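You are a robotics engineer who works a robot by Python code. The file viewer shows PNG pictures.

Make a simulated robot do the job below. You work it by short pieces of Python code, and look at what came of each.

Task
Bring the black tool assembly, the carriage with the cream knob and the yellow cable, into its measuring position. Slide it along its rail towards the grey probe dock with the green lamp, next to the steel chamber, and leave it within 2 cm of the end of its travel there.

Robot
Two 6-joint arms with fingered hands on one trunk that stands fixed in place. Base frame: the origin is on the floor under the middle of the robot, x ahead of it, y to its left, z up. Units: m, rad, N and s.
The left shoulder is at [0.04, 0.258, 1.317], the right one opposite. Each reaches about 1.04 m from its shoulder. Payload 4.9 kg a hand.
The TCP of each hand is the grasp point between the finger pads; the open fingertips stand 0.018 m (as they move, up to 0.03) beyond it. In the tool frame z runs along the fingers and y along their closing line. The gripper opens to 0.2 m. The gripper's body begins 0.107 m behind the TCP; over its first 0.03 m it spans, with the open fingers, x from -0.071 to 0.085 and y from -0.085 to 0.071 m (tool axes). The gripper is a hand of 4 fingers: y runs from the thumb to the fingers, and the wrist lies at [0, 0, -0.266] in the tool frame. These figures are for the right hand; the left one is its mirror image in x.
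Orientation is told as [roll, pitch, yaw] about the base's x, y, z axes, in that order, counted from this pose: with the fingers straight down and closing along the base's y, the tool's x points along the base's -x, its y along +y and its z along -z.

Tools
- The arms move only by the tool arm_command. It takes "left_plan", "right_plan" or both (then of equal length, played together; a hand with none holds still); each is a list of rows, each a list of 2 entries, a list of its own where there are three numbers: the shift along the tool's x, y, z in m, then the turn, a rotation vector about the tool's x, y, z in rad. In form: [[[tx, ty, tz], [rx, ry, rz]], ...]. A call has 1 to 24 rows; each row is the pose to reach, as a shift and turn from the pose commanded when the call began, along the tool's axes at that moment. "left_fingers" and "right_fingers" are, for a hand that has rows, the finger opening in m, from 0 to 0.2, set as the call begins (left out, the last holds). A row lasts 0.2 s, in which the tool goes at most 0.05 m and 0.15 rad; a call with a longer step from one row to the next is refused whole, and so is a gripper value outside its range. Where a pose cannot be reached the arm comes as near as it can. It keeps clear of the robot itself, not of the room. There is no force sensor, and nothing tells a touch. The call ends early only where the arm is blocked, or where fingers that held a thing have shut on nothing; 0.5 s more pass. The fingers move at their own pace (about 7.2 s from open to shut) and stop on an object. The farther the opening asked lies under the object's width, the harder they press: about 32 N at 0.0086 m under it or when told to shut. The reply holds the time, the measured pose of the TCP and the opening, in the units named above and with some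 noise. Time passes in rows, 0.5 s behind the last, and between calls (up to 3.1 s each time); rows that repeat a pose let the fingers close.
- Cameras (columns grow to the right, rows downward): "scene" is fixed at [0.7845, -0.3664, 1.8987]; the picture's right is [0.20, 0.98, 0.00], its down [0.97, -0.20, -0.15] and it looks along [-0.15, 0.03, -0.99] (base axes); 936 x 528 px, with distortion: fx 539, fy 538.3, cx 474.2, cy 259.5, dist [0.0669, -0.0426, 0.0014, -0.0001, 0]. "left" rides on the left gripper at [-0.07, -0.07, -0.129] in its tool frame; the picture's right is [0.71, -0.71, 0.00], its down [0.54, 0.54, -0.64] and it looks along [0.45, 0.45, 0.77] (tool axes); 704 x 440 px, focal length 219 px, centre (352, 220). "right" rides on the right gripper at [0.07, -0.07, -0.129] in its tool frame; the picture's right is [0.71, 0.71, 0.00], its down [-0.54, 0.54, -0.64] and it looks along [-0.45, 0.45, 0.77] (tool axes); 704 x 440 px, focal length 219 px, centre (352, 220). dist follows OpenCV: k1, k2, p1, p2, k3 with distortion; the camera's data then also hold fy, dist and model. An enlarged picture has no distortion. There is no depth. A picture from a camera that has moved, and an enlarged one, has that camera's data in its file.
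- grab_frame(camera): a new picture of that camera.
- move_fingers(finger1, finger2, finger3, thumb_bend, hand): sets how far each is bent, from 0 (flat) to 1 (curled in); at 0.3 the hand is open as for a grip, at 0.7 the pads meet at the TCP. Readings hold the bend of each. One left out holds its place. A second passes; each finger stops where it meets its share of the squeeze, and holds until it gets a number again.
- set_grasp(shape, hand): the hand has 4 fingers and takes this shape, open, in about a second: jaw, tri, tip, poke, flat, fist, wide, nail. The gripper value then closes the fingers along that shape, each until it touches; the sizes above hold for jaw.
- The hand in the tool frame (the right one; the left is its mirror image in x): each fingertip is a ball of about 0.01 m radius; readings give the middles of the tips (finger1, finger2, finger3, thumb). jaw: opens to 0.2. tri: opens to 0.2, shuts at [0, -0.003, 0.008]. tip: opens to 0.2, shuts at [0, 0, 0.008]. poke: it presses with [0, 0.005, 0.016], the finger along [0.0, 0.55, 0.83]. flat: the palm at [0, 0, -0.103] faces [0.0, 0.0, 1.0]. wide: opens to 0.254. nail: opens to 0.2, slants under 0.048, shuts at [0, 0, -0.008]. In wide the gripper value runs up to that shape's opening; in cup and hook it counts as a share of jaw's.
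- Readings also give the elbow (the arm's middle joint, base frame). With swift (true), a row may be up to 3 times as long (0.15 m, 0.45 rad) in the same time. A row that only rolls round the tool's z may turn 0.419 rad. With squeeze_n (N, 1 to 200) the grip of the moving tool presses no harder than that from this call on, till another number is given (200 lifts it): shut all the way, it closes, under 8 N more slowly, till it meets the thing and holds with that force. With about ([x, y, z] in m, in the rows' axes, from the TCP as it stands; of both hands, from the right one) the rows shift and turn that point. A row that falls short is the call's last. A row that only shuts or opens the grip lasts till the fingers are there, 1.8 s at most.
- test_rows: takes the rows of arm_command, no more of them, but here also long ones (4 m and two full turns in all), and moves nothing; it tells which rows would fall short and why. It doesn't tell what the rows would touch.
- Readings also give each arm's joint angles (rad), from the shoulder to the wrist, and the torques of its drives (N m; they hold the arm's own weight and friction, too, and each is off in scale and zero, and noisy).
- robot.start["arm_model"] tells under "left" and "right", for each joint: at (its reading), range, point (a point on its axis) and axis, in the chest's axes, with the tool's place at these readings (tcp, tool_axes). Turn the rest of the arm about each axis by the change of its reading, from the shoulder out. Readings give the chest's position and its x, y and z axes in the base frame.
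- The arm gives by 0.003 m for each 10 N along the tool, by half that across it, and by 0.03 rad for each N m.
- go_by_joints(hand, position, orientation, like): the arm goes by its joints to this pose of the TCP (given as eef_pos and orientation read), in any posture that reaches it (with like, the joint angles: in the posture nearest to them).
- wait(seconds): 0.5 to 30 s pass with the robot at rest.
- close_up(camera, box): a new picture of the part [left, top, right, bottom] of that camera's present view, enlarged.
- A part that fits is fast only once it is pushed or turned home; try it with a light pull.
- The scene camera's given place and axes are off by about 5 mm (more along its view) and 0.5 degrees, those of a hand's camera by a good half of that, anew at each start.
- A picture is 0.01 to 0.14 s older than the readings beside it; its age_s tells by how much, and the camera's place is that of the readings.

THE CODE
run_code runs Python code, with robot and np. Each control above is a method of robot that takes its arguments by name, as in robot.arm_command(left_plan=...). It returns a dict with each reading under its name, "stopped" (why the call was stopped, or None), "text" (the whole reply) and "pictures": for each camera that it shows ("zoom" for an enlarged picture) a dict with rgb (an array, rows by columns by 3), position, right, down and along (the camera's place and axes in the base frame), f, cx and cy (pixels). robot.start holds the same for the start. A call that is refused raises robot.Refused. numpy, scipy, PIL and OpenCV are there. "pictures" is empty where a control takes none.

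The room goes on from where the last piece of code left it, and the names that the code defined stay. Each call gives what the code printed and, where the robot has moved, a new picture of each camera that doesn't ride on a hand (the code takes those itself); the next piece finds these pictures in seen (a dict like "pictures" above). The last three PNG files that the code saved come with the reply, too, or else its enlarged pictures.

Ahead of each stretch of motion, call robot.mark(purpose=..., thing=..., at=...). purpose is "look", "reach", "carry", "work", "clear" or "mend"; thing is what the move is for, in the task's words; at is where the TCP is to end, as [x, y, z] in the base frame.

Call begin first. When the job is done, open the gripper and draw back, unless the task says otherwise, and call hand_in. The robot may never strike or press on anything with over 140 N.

Request:
begin()

```text
The code runs in /workdir/runs/start0.
time_s: 0.0
left_eef_pos: [0.7344, -0.0437, 1.2093]
left_orientation: [-0.001, -0.001, -0.44]
left_finger_gap: 0.1999
left_shape: jaw
left_bend: [0.3, 0.3, 0.3, 0.3]
left_fingertips: [[-0.1101, -0.0004, 0.0085], [-0.0001, 0.1095, 0.0082], [0.1101, -0.0001, 0.0076], [0.0006, -0.1095, 0.0078]]
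left_joint angles: [1.674, -0.401, 0.0, 0.216, 2.274, 2.402, -2.508]
left_joint torques: [31.35, 3.24, -1.54, 15.74, -0.1, -0.27, -0.68]
left_elbow: [0.3773, 0.1114, 1.3847]
right_eef_pos: [0.4648, -0.5291, 1.1659]
right_orientation: [-0.002, 0.0, -0.44]
right_finger_gap: 0.2002
right_shape: jaw
right_bend: [0.3, 0.3, 0.3, 0.3]
right_fingertips: [[0.1092, 0.0004, 0.0079], [0.0007, 0.1084, 0.008], [-0.1095, 0.0001, 0.0076], [0.0005, -0.1101, 0.0079]]
right_joint angles: [-0.003, 1.977, 0.0, 1.85, -1.721, 1.756, 1.728]
right_joint torques: [12.78, 20.55, -1.01, -3.69, -0.1, 0.0, 0.07]
right_elbow: [0.0729, -0.6012, 1.4662]
chest position: [-0.0003, 0.0006, 1.3165]
chest axes: [[1.0, 0.0, 0.0], [0.0, 1.0, 0.0], [0.0, 0.0, 1.0]]
at 0 s; pictures: scene
```

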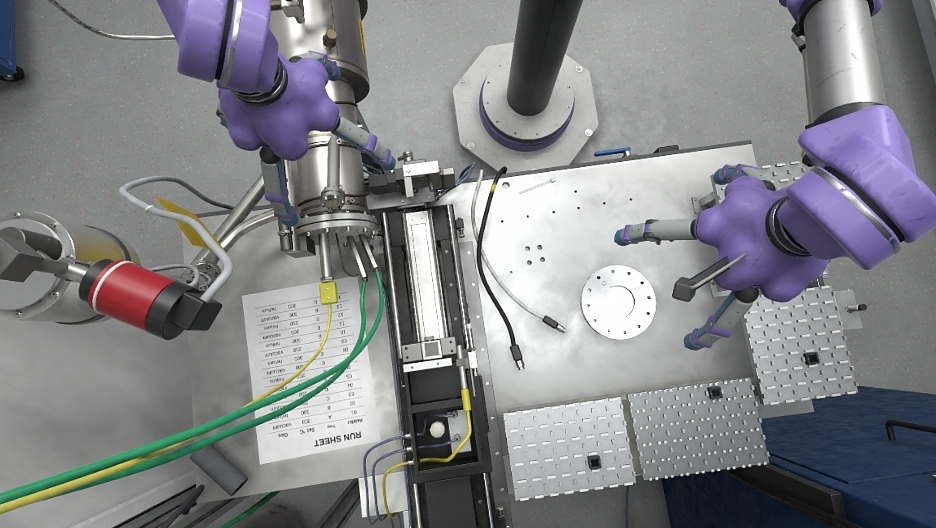

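```python
from PIL import Image
import json
print(robot.start.keys())
for k,v in robot.start.items():
    if k not in('pictures','text'): print(k,v)
s=robot.start['pictures']['scene']
print({k:v for k,v in s.items() if k!='rgb'})
r=robot.close_up(camera='scene',box=[330,320,560,528]); Image.fromarray(r['pictures']['zoom']['rgb']).save('a.png')
print({k:v for k,v in r['pictures']['zoom'].items() if k!='rgb'}, r['pictures']['zoom']['rgb'].shape)
r=robot.close_up(camera='scene',box=[320,130,540,290]); Image.fromarray(r['pictures']['zoom']['rgb']).save('b.png')
r=robot.close_up(camera='scene',box=[220,120,640,528]); Image.fromarray(r['pictures']['zoom']['rgb']).save('c.png')
```

```text
dict_keys(['stopped', 'text', 'time_s', 'left_eef_pos', 'left_orientation', 'left_finger_gap', 'left_shape', 'left_bend', 'left_fingertips', 'left_joint angles', 'left_joint torques', 'left_elbow', 'right_eef_pos', 'right_orientation', 'right_finger_gap', 'right_shape', 'right_bend', 'right_fingertips', 'right_joint angles', 'right_joint torques', 'right_elbow', 'chest position', 'chest axes', 'pictures', 'arm_model'])
stopped None
time_s 0.0
left_eef_pos [0.7344, -0.0437, 1.2093]
left_orientation [-0.001, -0.001, -0.44]
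left_finger_gap 0.1999
left_shape jaw
left_bend [0.3, 0.3, 0.3, 0.3]
left_fingertips [[-0.1101, -0.0004, 0.0085], [-0.0001, 0.1095, 0.0082], [0.1101, -0.0001, 0.0076], [0.0006, -0.1095, 0.0078]]
left_joint angles [1.674, -0.401, 0.0, 0.216, 2.274, 2.402, -2.508]
left_joint torques [31.35, 3.24, -1.54, 15.74, -0.1, -0.27, -0.68]
left_elbow [0.3773, 0.1114, 1.3847]
right_eef_pos [0.4648, -0.5291, 1.1659]
right_orientation [-0.002, 0.0, -0.44]
right_finger_gap 0.2002
right_shape jaw
right_bend [0.3, 0.3, 0.3, 0.3]
right_fingertips [[0.1092, 0.0004, 0.0079], [0.0007, 0.1084, 0.008], [-0.1095, 0.0001, 0.0076], [0.0005, -0.1101, 0.0079]]
right_joint angles [-0.003, 1.977, 0.0, 1.85, -1.721, 1.756, 1.728]
right_joint torques [12.78, 20.55, -1.01, -3.69, -0.1, 0.0, 0.07]
right_elbow [0.0729, -0.6012, 1.4662]
chest position [-0.0003, 0.0006, 1.3165]
chest axes [[1.0, 0.0, 0.0], [0.0, 1.0, 0.0], [0.0, 0.0, 1.0]]
arm_model {'left': {'at': [1.67395, -0.40177, 0.0, 0.21607, 2.27486, 2.4014, -2.50751], 'range': [[-1.15192, 2.96706], [-0.40143, 2.56563], [0.0, 0.0], [0.03491, 2.51327], [-2.86234, 2.86234], [-2.86234, 2.86234], [-3.00197, 3.00197]], 'point': [[0.04, 0.1816, 0.0], [0.04, 0.2581, 0.0], [0.1425, 0.2143, 0.0106], [0.3783, 0.1122, 0.0679], [0.499, 0.0608, 0.0757], [0.735, -0.0425, 0.1584], [0.735, -0.0427, 0.1034]], 'axis': [[0.0, -1.0, 0.0], [-0.1029, 0.0, 0.9947], [0.0, 0.0, 0.0], [-0.389, -0.9204, -0.0402], [-0.8721, 0.382, -0.3058], [-0.4141, 0.7622, 0.4975], [-0.0015, 0.0027, 1.0]], 'slides': [False, False, False, False, False, False, False], 'tcp': [0.7354, -0.0432, -0.1073], 'tool_axes': [[-0.9052, 0.4251, -0.0025], [0.4251, 0.9052, -0.0018], [0.0015, -0.0027, -1.0]]}, 'right': {'at': [-0.00279, 1.97763, 0.0, 1.85057, -1.72124, 1.75598, 1.72753], 'range': [[-1.15192,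 2.96706], [-0.40143, 2.56563], [0.0, 0.0], [0.03491, 2.51327], [-2.86234, 2.86234], [-2.86234, 2.86234], [-3.00197, 3.00197]], 'point': [[0.04, -0.1817, 0.0], [0.04, -0.2581, 0.0], [0.0401, -0.3609, 0.0443], [0.0732, -0.6008, 0.1476], [0.2046, -0.5975, 0.1458], [0.4645, -0.5289, 0.1155], [0.4645, -0.5288, 0.0605]], 'axis': [[0.0, -1.0, 0.0], [-1.0, 0.0, 0.0027], [0.0, 0.0, 0.0], [0.0025, 0.3957, 0.9184], [0.9608, 0.2536, -0.1119], [0.243, 0.8312, -0.5001], [0.0002, 0.0, -1.0]], 'slides': [False, False, False, False, False, False, False], 'tcp': [0.4645, -0.5288, -0.1502], 'tool_axes': [[-0.9043, 0.4269, -0.0001], [0.4269, 0.9043, 0.0001], [0.0002, 0.0, -1.0]]}}
{'position': array([ 0.7845, -0.3664,  1.8987]), 'right': array([0.2032, 0.9791, 0.    ]), 'down': array([ 0.9682, -0.2009, -0.1494]), 'along': array([-0.1463,  0.0303, -0.9888]), 'f': 539.0, 'cx': 474.2, 'cy': 259.5, 'fy': 538.3, 'dist': array([ 0.0669, -0.0426,  0.0014, -0.0001,  0.    ]), 'model': 'radial', 'age_s': 0.043}
{'position': array([ 0.7845, -0.3664,  1.8987]), 'right': array([0.2032, 0.9791, 0.    ]), 'down': array([ 0.9682, -0.2009, -0.1494]), 'along': array([-0.1463,  0.0303, -0.9888]), 'f': 1385.3, 'cx': 542.2, 'cy': -154.7, 'age_s': 0.043} (526, 936, 3)
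at 0 s; pictures: a.png, b.png, c.png
```

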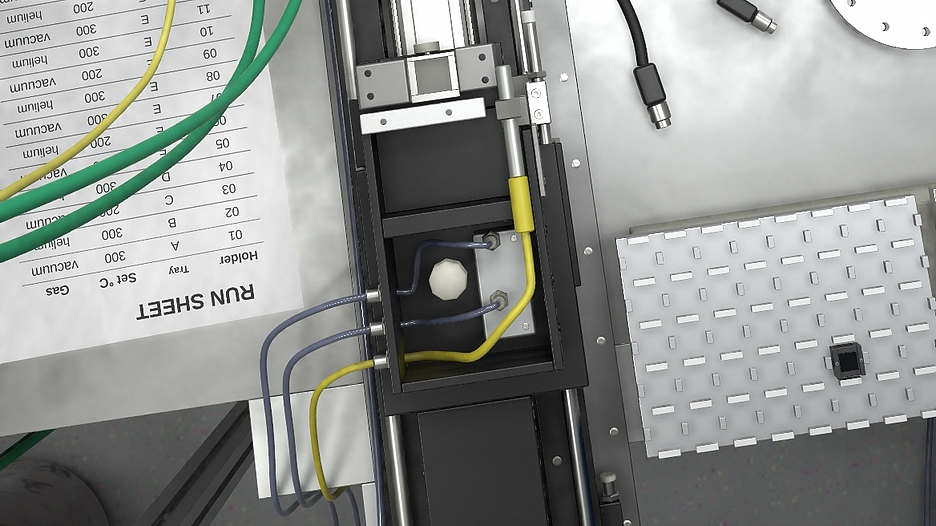

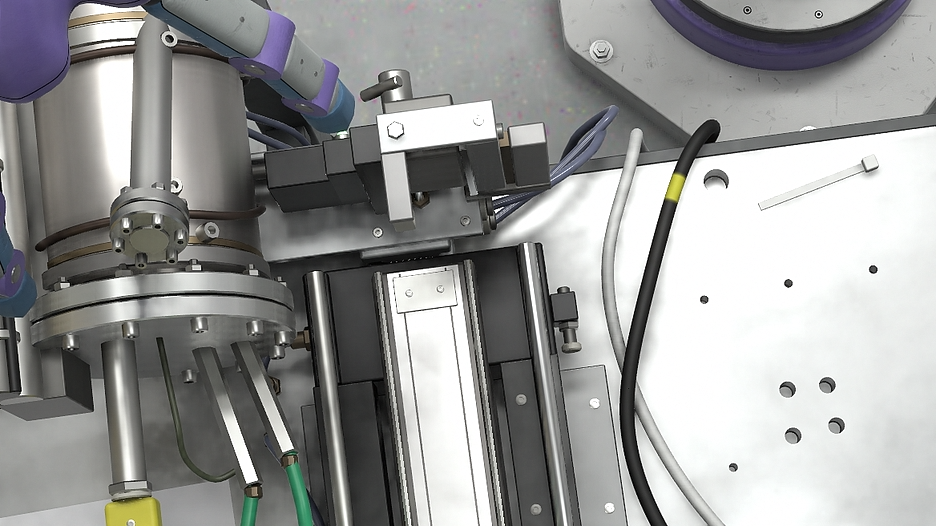

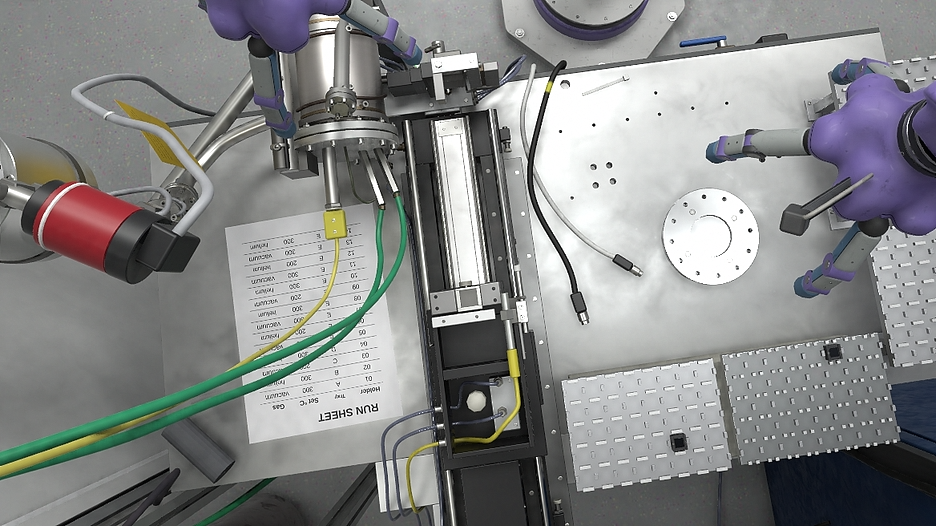

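```python
P={}
for c in ['left','right']:
    r=robot.grab_frame(camera=c); p=r['pictures'][c]; P[c+'0']=p
    print({k:v for k,v in p.items() if k!='rgb'})
    Image.fromarray(p['rgb']).resize((1408,880),Image.LANCZOS).save(c+'.png')
r=robot.close_up(camera='scene',box=[380,330,510,490]); P['z0']=r['pictures']['zoom'];Image.fromarray(r['pictures']['zoom']['rgb']).save('a.png')
```

```text
{'position': array([ 0.7688, -0.135 ,  1.3394]), 'right': array([-9.408e-01, -3.389e-01,  3.000e-04]), 'down': array([-0.26  ,  0.7225,  0.6406]), 'along': array([-0.2173,  0.6027, -0.7679]), 'f': 218.9, 'cx': 352.0, 'cy': 220.0, 'age_s': 0.034}
{'position': array([ 0.3703, -0.5611,  1.295 ]), 'right': array([-3.379e-01,  9.412e-01,  5.000e-04]), 'down': array([0.7213, 0.2588, 0.6425]), 'along': array([ 0.6045,  0.2174, -0.7663]), 'f': 218.9, 'cx': 352.0, 'cy': 220.0, 'age_s': 0.023}
at 0 s; pictures: left.png, right.png, a.png
```

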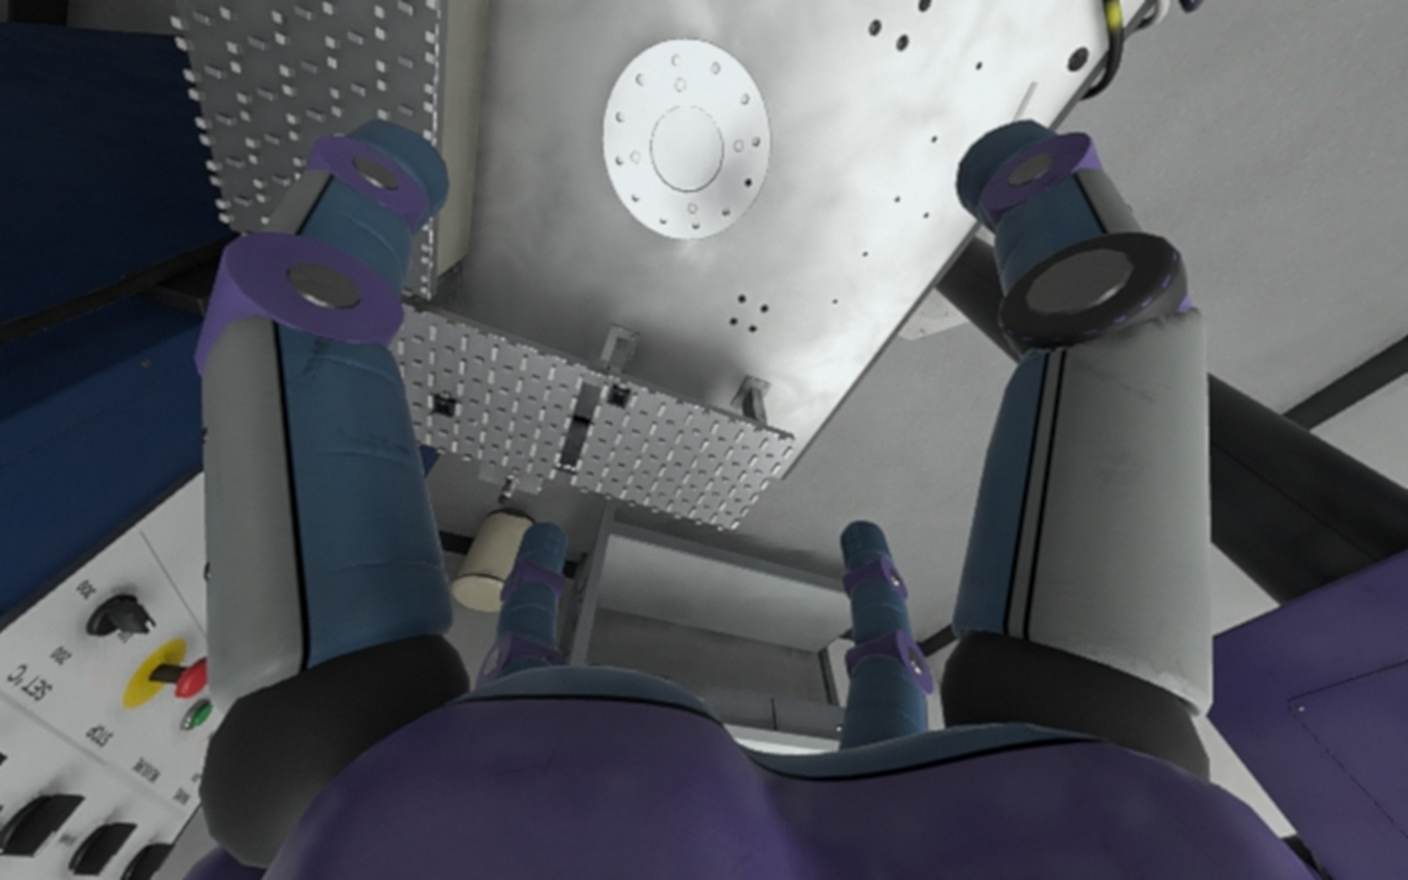

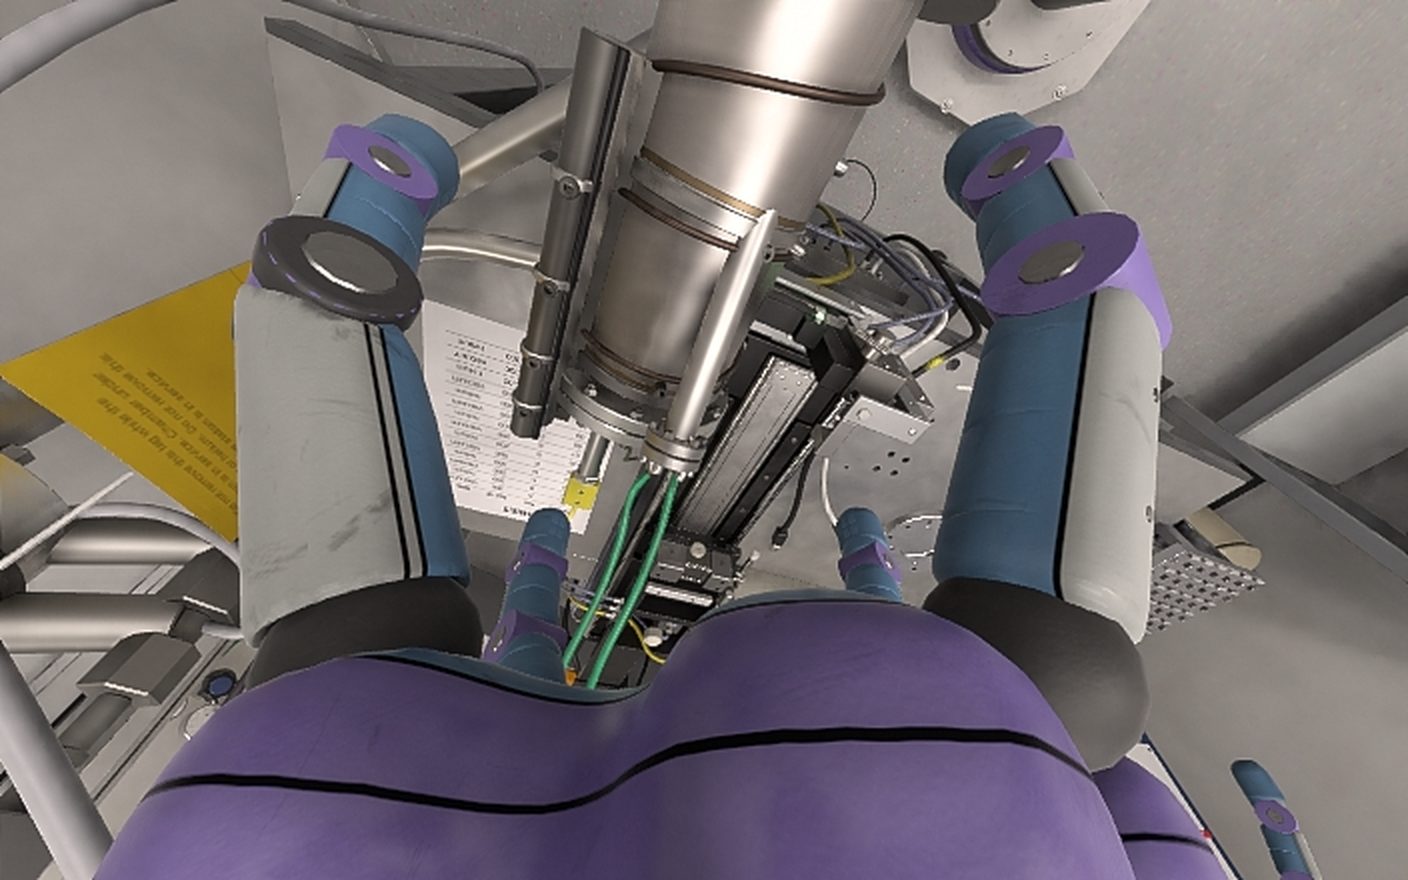

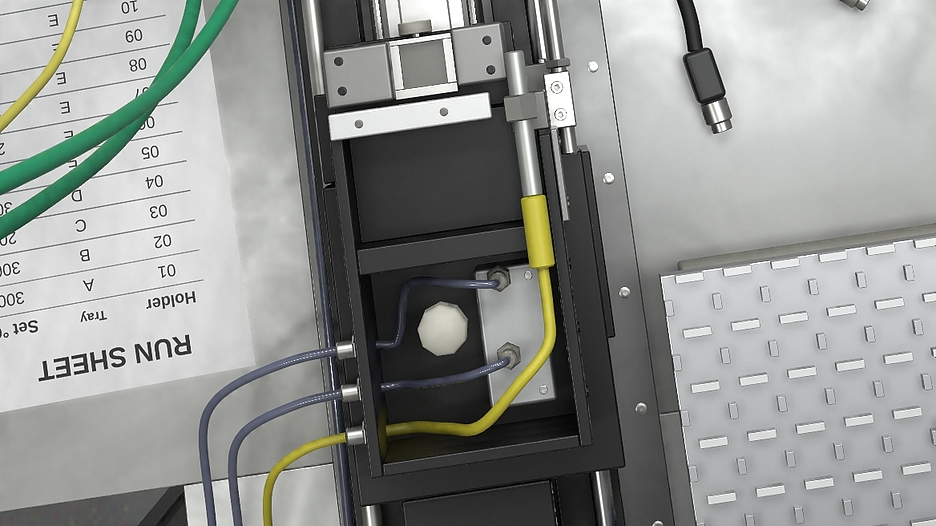

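```python
r=robot.close_up(camera='right',box=[270,250,400,350]); P['rz0']=r['pictures']['zoom'];Image.fromarray(r['pictures']['zoom']['rgb']).save('a.png')
r=robot.close_up(camera='right',box=[350,100,510,260]); P['rz1']=r['pictures']['zoom'];Image.fromarray(r['pictures']['zoom']['rgb']).save('b.png')
r=robot.close_up(camera='scene',box=[370,395,526,483]); P['z1']=r['pictures']['zoom'];Image.fromarray(r['pictures']['zoom']['rgb']).save('c.png')
for k in ['rz0','rz1','z0','z1']: print(k,{a:v for a,v in P[k].items() if a!='rgb'},P[k]['rgb'].shape)
```

```text
rz0 {'position': array([ 0.3703, -0.5611,  1.295 ]), 'right': array([-3.379e-01,  9.412e-01,  5.000e-04]), 'down': array([0.7213, 0.2588, 0.6425]), 'along': array([ 0.6045,  0.2174, -0.7663]), 'f': 963.1, 'cx': 426.8, 'cy': -132.0, 'age_s': 0.023} (440, 704, 3)
rz1 {'position': array([ 0.3703, -0.5611,  1.295 ]), 'right': array([-3.379e-01,  9.412e-01,  5.000e-04]), 'down': array([0.7213, 0.2588, 0.6425]), 'along': array([ 0.6045,  0.2174, -0.7663]), 'f': 601.9, 'cx': 137.5, 'cy': 330.0, 'age_s': 0.023} (440, 704, 3)
z0 {'position': array([ 0.7845, -0.3664,  1.8987]), 'right': array([0.2032, 0.9791, 0.    ]), 'down': array([ 0.9682, -0.2009, -0.1494]), 'along': array([-0.1463,  0.0303, -0.9888]), 'f': 1797.0, 'cx': 564.8, 'cy': -234.4, 'age_s': 0.043} (526, 936, 3)
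z1 {'position': array([ 0.7845, -0.3664,  1.8987]), 'right': array([0.2032, 0.9791, 0.    ]), 'down': array([ 0.9682, -0.2009, -0.1494]), 'along': array([-0.1463,  0.0303, -0.9888]), 'f': 3254.7, 'cx': 624.6, 'cy': -811.6, 'age_s': 0.043} (526, 936, 3)
at 0 s; pictures: a.png, b.png, c.png
```

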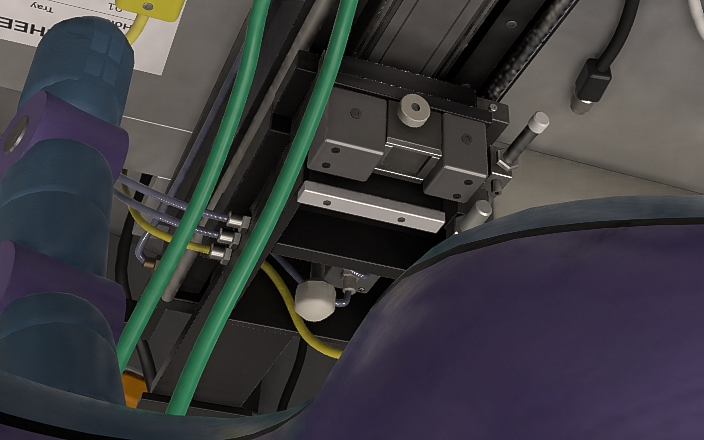

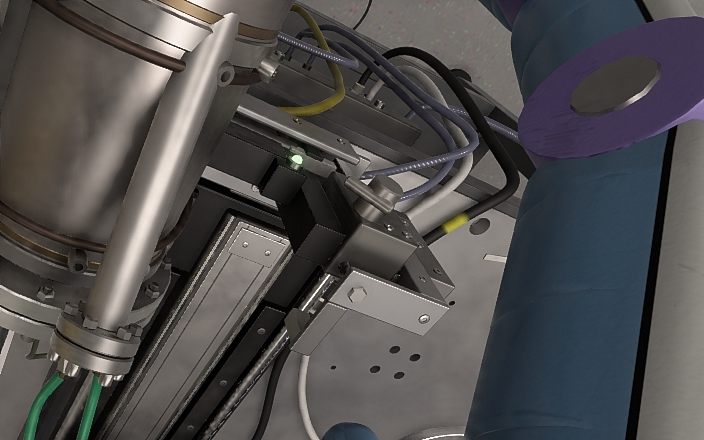

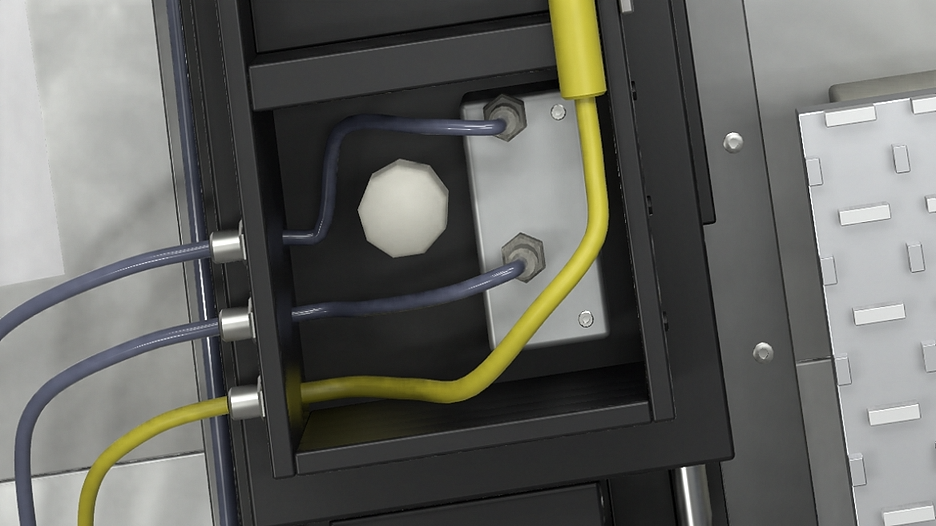

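```python
import cv2
def ray(p,u,v):
    if 'dist' in p:
        K=np.array([[p['f'],0,p['cx']],[0,p.get('fy',p['f']),p['cy']],[0,0,1]])
        x,y=cv2.undistortPoints(np.array([[[u,v]]],float),K,np.array(p['dist']))[0,0]
    else: x,y=(u-p['cx'])/p['f'],(v-p['cy'])/p['f']
    d=np.array(p['along'])+x*np.array(p['right'])+y*np.array(p['down'])
    return np.array(p['position']),d/np.linalg.norm(d)
def tri(*obs):
    A=np.zeros((3,3));b=np.zeros(3);R=[ray(*o) for o in obs]
    for o,d in R:
        M=np.eye(3)-np.outer(d,d);A+=M;b+=M@o
    X=np.linalg.solve(A,b)
    return X.round(4),[round(float(np.linalg.norm(np.cross(X-o,d))),4) for o,d in R]
def onz(p,u,v,z):
    o,d=ray(p,u,v);return (o+d*(z-o[2])/d[2]).round(4)
def proj(p,X):
    d=np.array(X)-p['position'];x,y,z=d@p['right'],d@p['down'],d@p['along'];x/=z;y/=z
    if 'dist' in p:
        k1,k2,p1,p2,k3=p['dist'];r2=x*x+y*y;c=1+k1*r2+k2*r2*r2
        x,y=x*c+2*p1*x*y+p2*(r2+2*x*x),y*c+p1*(r2+2*y*y)+2*p2*x*y
    return np.array([p['f']*x+p['cx'],p.get('fy',p['f'])*y+p['cy']])
P['z2']=robot.close_up(camera='scene',box=[320,130,540,290])['pictures']['zoom']
S=robot.start['pictures']['scene']
z0,z1,z2,rz0,rz1=[P[k] for k in ['z0','z1','z2','rz0','rz1']]
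print('knob',tri((z0,442,328),(rz0,314,304)))
print('bar hole L',tri((z0,359,124),(rz0,327,203)))
print('bar hole R',tri((z0,444,111.5),(rz0,401,220)))
print('blk hole',tri((z0,339,62),(rz0,336,150)),tri((z0,343,91),(rz0,326,165)),tri((z0,486.5,41),(rz0,468,183)),tri((z0,490.5,70),(rz0,457,196)))
print('fit1',tri((z0,345,350),(rz0,236,220)),tri((z0,350,393),(rz0,228,236)),tri((z0,355,437),(rz0,219,253)))
print('probe tip',tri((z0,513,53),(rz0,540,121)))
print('dock bolt',tri((z2,395.5,130),(rz1,357,294)),tri((z2,478,121),(rz1,424,319)))
print('rail screws',tri((z2,409,293),(rz1,245,244)),tri((z2,441,289),(rz1,268,252)))
print('table holes',tri((z2,787,389),(rz1,395,350)),tri((z2,826.5,385),(rz1,415,357)),tri((z2,793,436),(rz1,375,369)),tri((z2,836,426),(rz1,399,375)))
print('lamp',tri((z2,341,135),(rz1,296,159)))
print('port',tri((z2,149,238),(rz1,93,355)))
```

```text
knob (array([ 0.9018, -0.4439,  1.0361]), [0.0056, 0.0056])
bar hole L (array([ 0.8029, -0.4647,  1.0329]), [0.0055, 0.0055])
bar hole R (array([ 0.8051, -0.4245,  1.0331]), [0.0053, 0.0053])
blk hole (array([ 0.7723, -0.4698,  1.0226]), [0.0056, 0.0056]) (array([ 0.7863, -0.4707,  1.0226]), [0.0054, 0.0054]) (array([ 0.7764, -0.3987,  1.0232]), [0.0055, 0.0055]) (array([ 0.7903, -0.3995,  1.0228]), [0.0056, 0.0056])
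fit1 (array([ 0.9086, -0.4954,  0.991 ]), [0.0066, 0.0066]) (array([ 0.9288, -0.4963,  0.9909]), [0.007, 0.007]) (array([ 0.9492, -0.4975,  0.9917]), [0.0071, 0.0071])
probe tip (array([ 0.776 , -0.3737,  0.9829]), [0.0227, 0.0227])
dock bolt (array([ 0.4956, -0.4114,  1.0689]), [0.0041, 0.0041]) (array([ 0.4985, -0.3715,  1.0675]), [0.0041, 0.0041])
rail screws (array([ 0.5481, -0.4268,  0.9538]), [0.0049, 0.0049]) (array([ 0.5491, -0.4094,  0.9531]), [0.0051, 0.0051])
table holes (array([ 0.6323, -0.2291,  0.8961]), [0.0053, 0.0053]) (array([ 0.6343, -0.2062,  0.8949]), [0.0054, 0.0054]) (array([ 0.6594, -0.2313,  0.8945]), [0.0055, 0.0055]) (array([ 0.6586, -0.2059,  0.8944]), [0.0056, 0.0056])
lamp (array([ 0.469 , -0.4435,  1.0009]), [0.0044, 0.0044])
port (array([ 0.5381, -0.5266,  1.1094]), [0.0057, 0.0057])
at 0 s; pictures: 011_zoom.png
```

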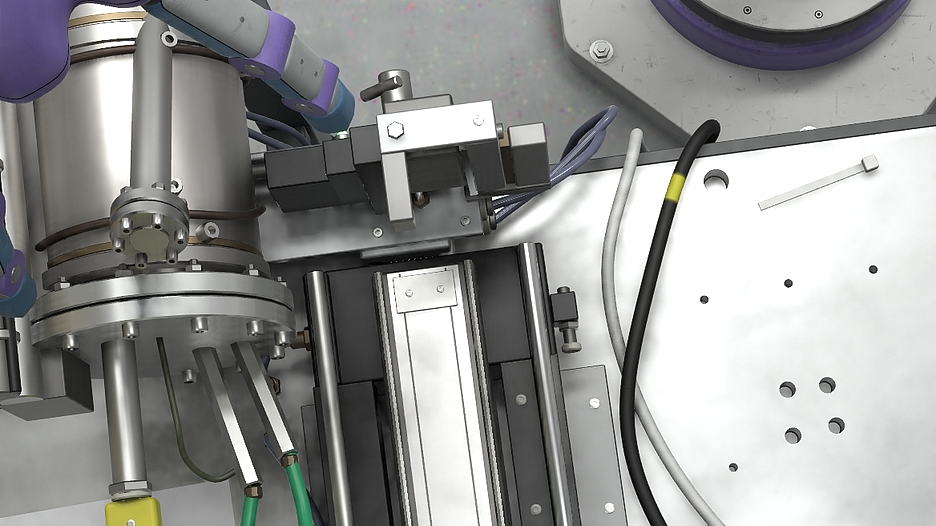

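```python
def zoom(cam,box,key,fn,sc=1):
    p=robot.close_up(camera=cam,box=box)['pictures']['zoom'];P[key]=p
    im=Image.fromarray(p['rgb'])
    if sc!=1: im=im.resize((im.width*sc,im.height*sc),Image.LANCZOS)
    im.save(fn);return p
zoom('scene',[345,165,501,253],'z3','a.png')
zoom('scene',[360,315,516,403],'z4','b.png')
zoom('right',[280,262,398,336],'rz2','c.png',2);
```

```text
at 0 s; pictures: a.png, b.png, c.png
```

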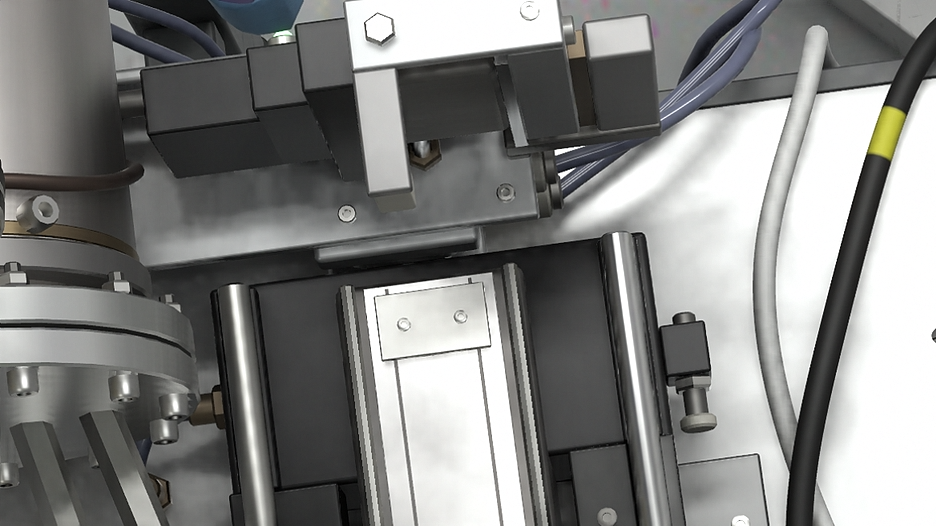

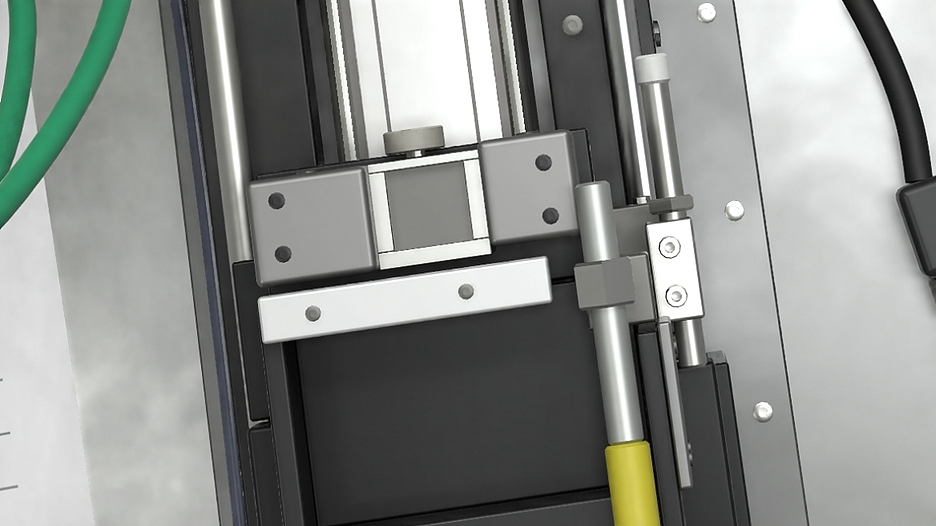

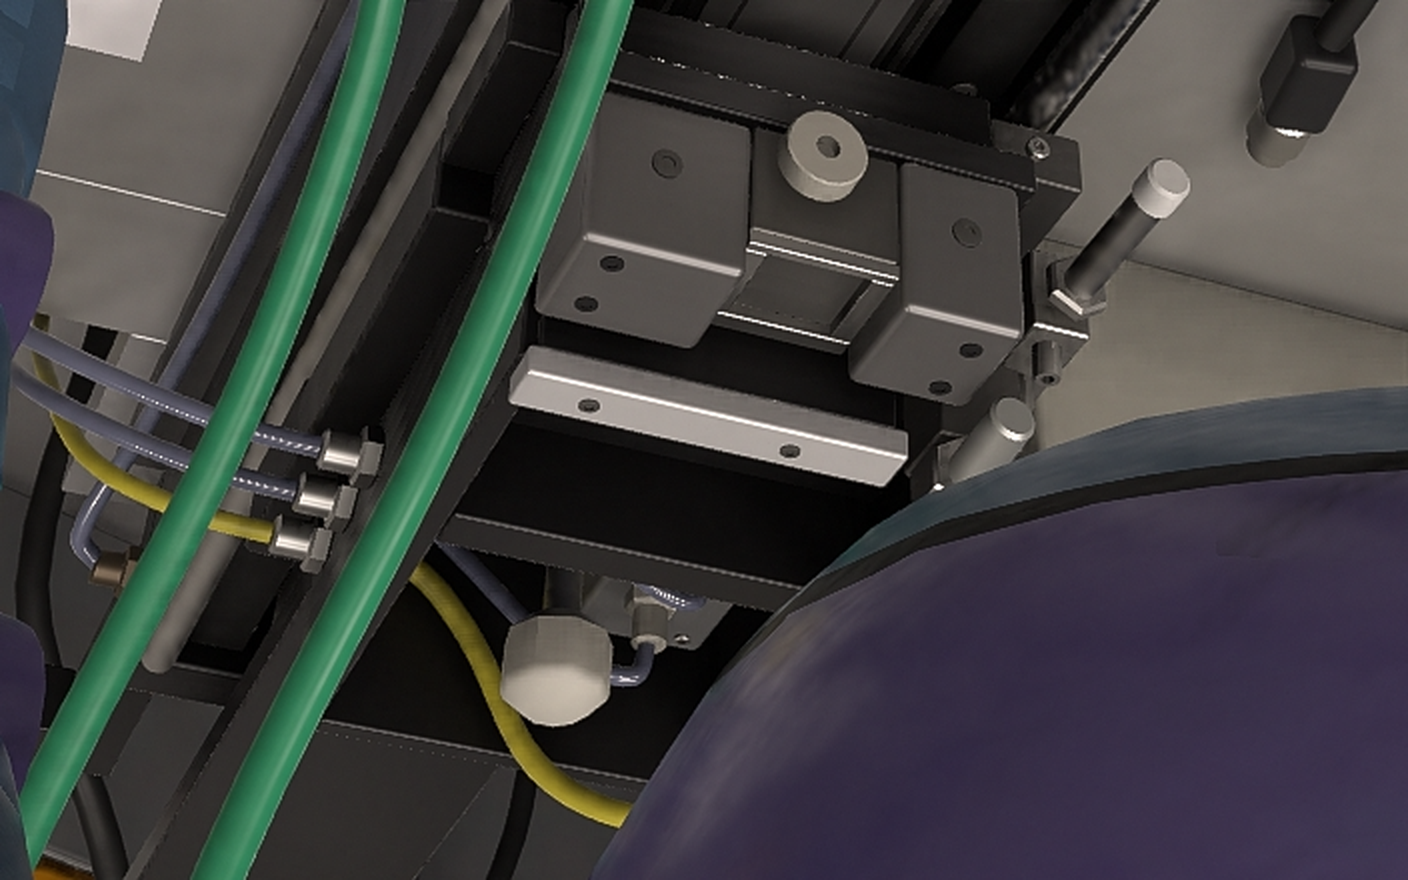

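```python
zoom('scene',[590,150,900,360],'z5','a.png')
zoom('scene',[160,10,440,250],'z6','b.png')
zoom('right',[250,190,450,360],'rz3','c.png',2);
```

```text
at 0 s; pictures: a.png, b.png, c.png
```

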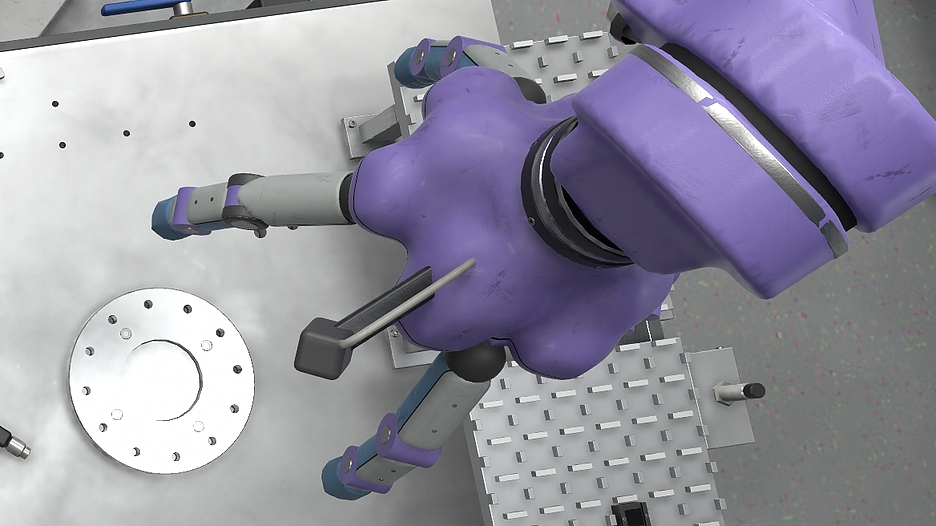

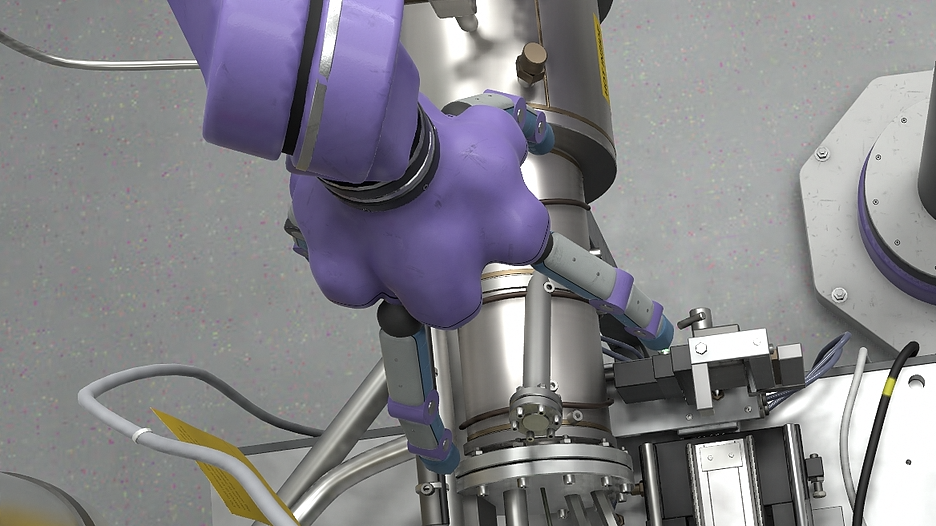

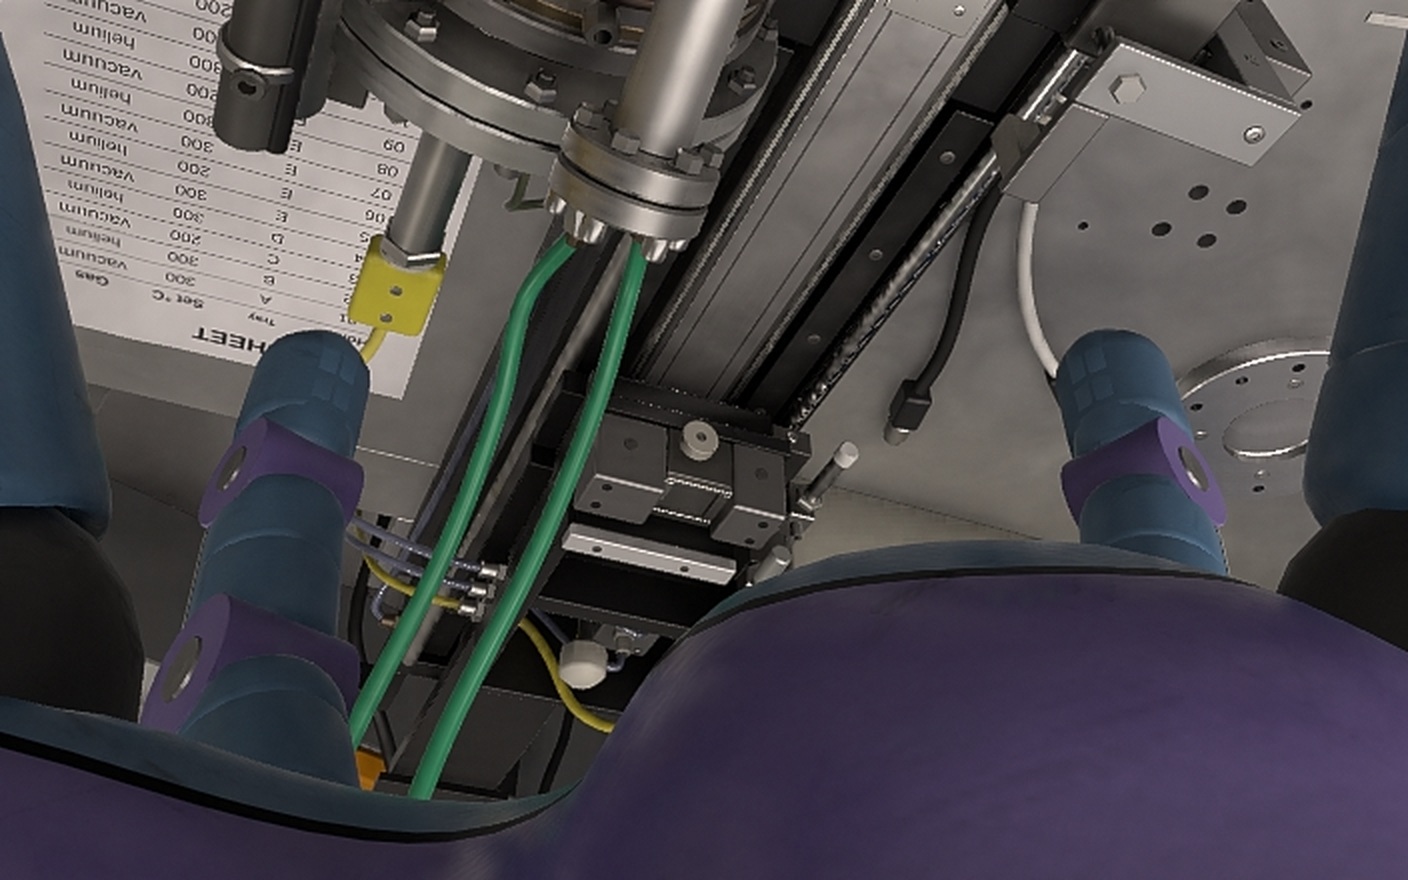

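```python
from scipy.spatial.transform import Rotation as Rot
from scipy.optimize import least_squares
z3,z4,z5,z6,rz2,rz3=[P[k] for k in ['z3','z4','z5','z6','rz2','rz3']]
L0=P['left0'];R0p=P['right0']
h=lambda u,v:((u-0.5)/2,(v-0.5)/2)
M=[ [('S',z4,313,313.5),('R',rz2,*h(589,405))],[('S',z4,465.5,291.5),('R',rz2,*h(790,451))],
[('S',z4,277,201),('R',rz2,*h(612,263))],[('S',z4,283,254),('R',rz2,*h(586,303))],[('S',z4,543.5,162.5),('R',rz2,*h(971,350))],[('S',z4,550,215.5),('R',rz2,*h(940,387))],
[('S',z2,395.5,130),('R',rz3,*h(1128,88))],[('S',z2,478,121),('R',rz3,*h(1254,134))],
[('S',z2,409,293),('R',rz1,245,244)],[('S',z2,441,289),('R',rz1,268,252)],
[('S',z2,787,389),('R',rz3,*h(1199,192))],[('S',z2,826.5,385),('R',rz3,*h(1236,207)),('L',L0,*h(924,4))],
[('S',z2,793,436),('R',rz3,*h(1161,229)),('L',L0,*h(875,27))],[('S',z2,836,426),('R',rz3,*h(1206,240)),('L',L0,*h(902,42))],
[('S',z2,733,467),('R',rz3,*h(1083,225))],
[('S',z2,716,180),('R',rz1,479,226),('L',L0,*h(1078,59))],
[('S',z2,601,49),('R',R0p,*h(948,105))],
]
for m in M: print(tri(*[o[1:] for o in m]))
print(tri((z5,161,381),(L0,*h(687,148))))
```

```text
(array([ 0.8029, -0.4648,  1.0326]), [0.0055, 0.0055])
(array([ 0.8051, -0.4246,  1.0328]), [0.0055, 0.0055])
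(array([ 0.7722, -0.47  ,  1.0226]), [0.0054, 0.0054])
(array([ 0.7862, -0.471 ,  1.0225]), [0.0055, 0.0055])
(array([ 0.7761, -0.3986,  1.0229]), [0.0054, 0.0054])
(array([ 0.7902, -0.3996,  1.0227]), [0.0055, 0.0055])
(array([ 0.4956, -0.4114,  1.0689]), [0.004, 0.004])
(array([ 0.4984, -0.3715,  1.0672]), [0.0041, 0.0041])
(array([ 0.5481, -0.4268,  0.9538]), [0.0049, 0.0049])
(array([ 0.5491, -0.4094,  0.9531]), [0.0051, 0.0051])
(array([ 0.6322, -0.2291,  0.8952]), [0.0052, 0.0052])
(array([ 0.6339, -0.2152,  0.9049]), [0.0066, 0.0096, 0.0089])
(array([ 0.6602, -0.2193,  0.8818]), [0.0144, 0.0046, 0.0144])
(array([ 0.6508, -0.2069,  0.902 ]), [0.0131, 0.0012, 0.0136])
(array([ 0.6702, -0.2686,  0.8941]), [0.0054, 0.0054])
(array([ 0.5034, -0.2425,  0.8952]), [0.005, 0.0036, 0.0017])
(array([ 0.3027, -0.272 ,  0.6117]), [0.008, 0.008])
(array([ 0.7671, -0.0815,  0.8607]), [0.0007, 0.0007])
at 0 s; pictures: none, as the robot has not moved
```

```python
M=M[:10]+[
[('S',z2,787,389),('R',rz3,*h(1199,192))],[('S',z2,826.5,385),('R',rz3,*h(1236,207)),('L',L0,*h(902,42))],
[('S',z2,793,436),('R',rz3,*h(1161,229))],[('S',z2,836,426),('R',rz3,*h(1206,240)),('L',L0,*h(875,27))],
[('S',z2,733,467),('R',rz3,*h(1083,225))],
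[('S',z2,716,180),('R',rz1,479,226),('L',L0,*h(1078,59))],
[('S',z2,788,283),('L',L0,*h(979,66))],[('S',z2,873,269),('L',L0,*h(934,139))],
[('S',S,588,132),('R',R0p,*h(1061,93))],
]
for m in M[10:]: print(tri(*[o[1:] for o in m]))
def Rtool(o): return Rot.from_euler('xyz',o).as_matrix()@np.diag([-1.,1,-1])
st=robot.start
from PIL import ImageDraw
for hand,p,fn in(('left',z5,'a.png'),('right',z6,'b.png'),('right',rz3,'c.png')):
    im=Image.fromarray(p['rgb']).resize((p['rgb'].shape[1]*2,p['rgb'].shape[0]*2),Image.LANCZOS);d=ImageDraw.Draw(im)
    for t in st[hand+'_fingertips']:
        X=np.array(st[hand+'_eef_pos'])+Rtool(st[hand+'_orientation'])@t
        u,v=proj(p,X)*2;rr=2*p['f']*0.01/((X-p['position'])@p['along'])
        d.ellipse([u-rr,v-rr,u+rr,v+rr],outline='red');print(hand,X.round(4),u/2,v/2)
    im.save(fn)
```

```text
(array([ 0.6322, -0.2291,  0.8952]), [0.0052, 0.0052])
(array([ 0.6349, -0.205 ,  0.8932]), [0.0057, 0.0048, 0.0013])
(array([ 0.6595, -0.2314,  0.8943]), [0.0053, 0.0053])
(array([ 0.6589, -0.2049,  0.8928]), [0.0058, 0.0049, 0.0011])
(array([ 0.6702, -0.2686,  0.8941]), [0.0054, 0.0054])
(array([ 0.5034, -0.2425,  0.8952]), [0.005, 0.0036, 0.0017])
(array([ 0.5702, -0.2154,  0.8857]), [0.0035, 0.0035])
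(array([ 0.5723, -0.1645,  0.8856]), [0.0036, 0.0036])
(array([0.1437, 0.1787, 0.0753]), [0.0066, 0.0066])
left [ 0.8338 -0.091   1.2009] 349.17084667538575 463.768881379369
left [0.7811 0.0553 1.201 ] 594.9772575711689 305.60828300196994
left [0.6347 0.0031 1.2016] 422.22515315968656 58.5873321257711
left [ 0.6872 -0.1425  1.2016] 181.31512166971882 207.5390816954502
right [ 0.3662 -0.4822  1.158 ] 547.3424750140995 137.73665496413054
right [ 0.5103 -0.4307  1.1577] 663.1053501694948 327.3856963915239
right [ 0.5639 -0.5757  1.1583] 454.0612985598554 450.8339689862587
right [ 0.4174 -0.6285  1.1582] 339.2582321782618 252.3607729182683
right [ 0.3662 -0.4822  1.158 ] 714.9770921703021 -256.71132979649315
right [ 0.5103 -0.4307  1.1577] 552.7048083633867 198.35739750874058
right [ 0.5639 -0.5757  1.1583] 151.98708558321846 202.10683567549552
right [ 0.4174 -0.6285  1.1582] -22.108602163912906 -262.9087188301389
at 0 s; pictures: a.png, b.png, c.png
```

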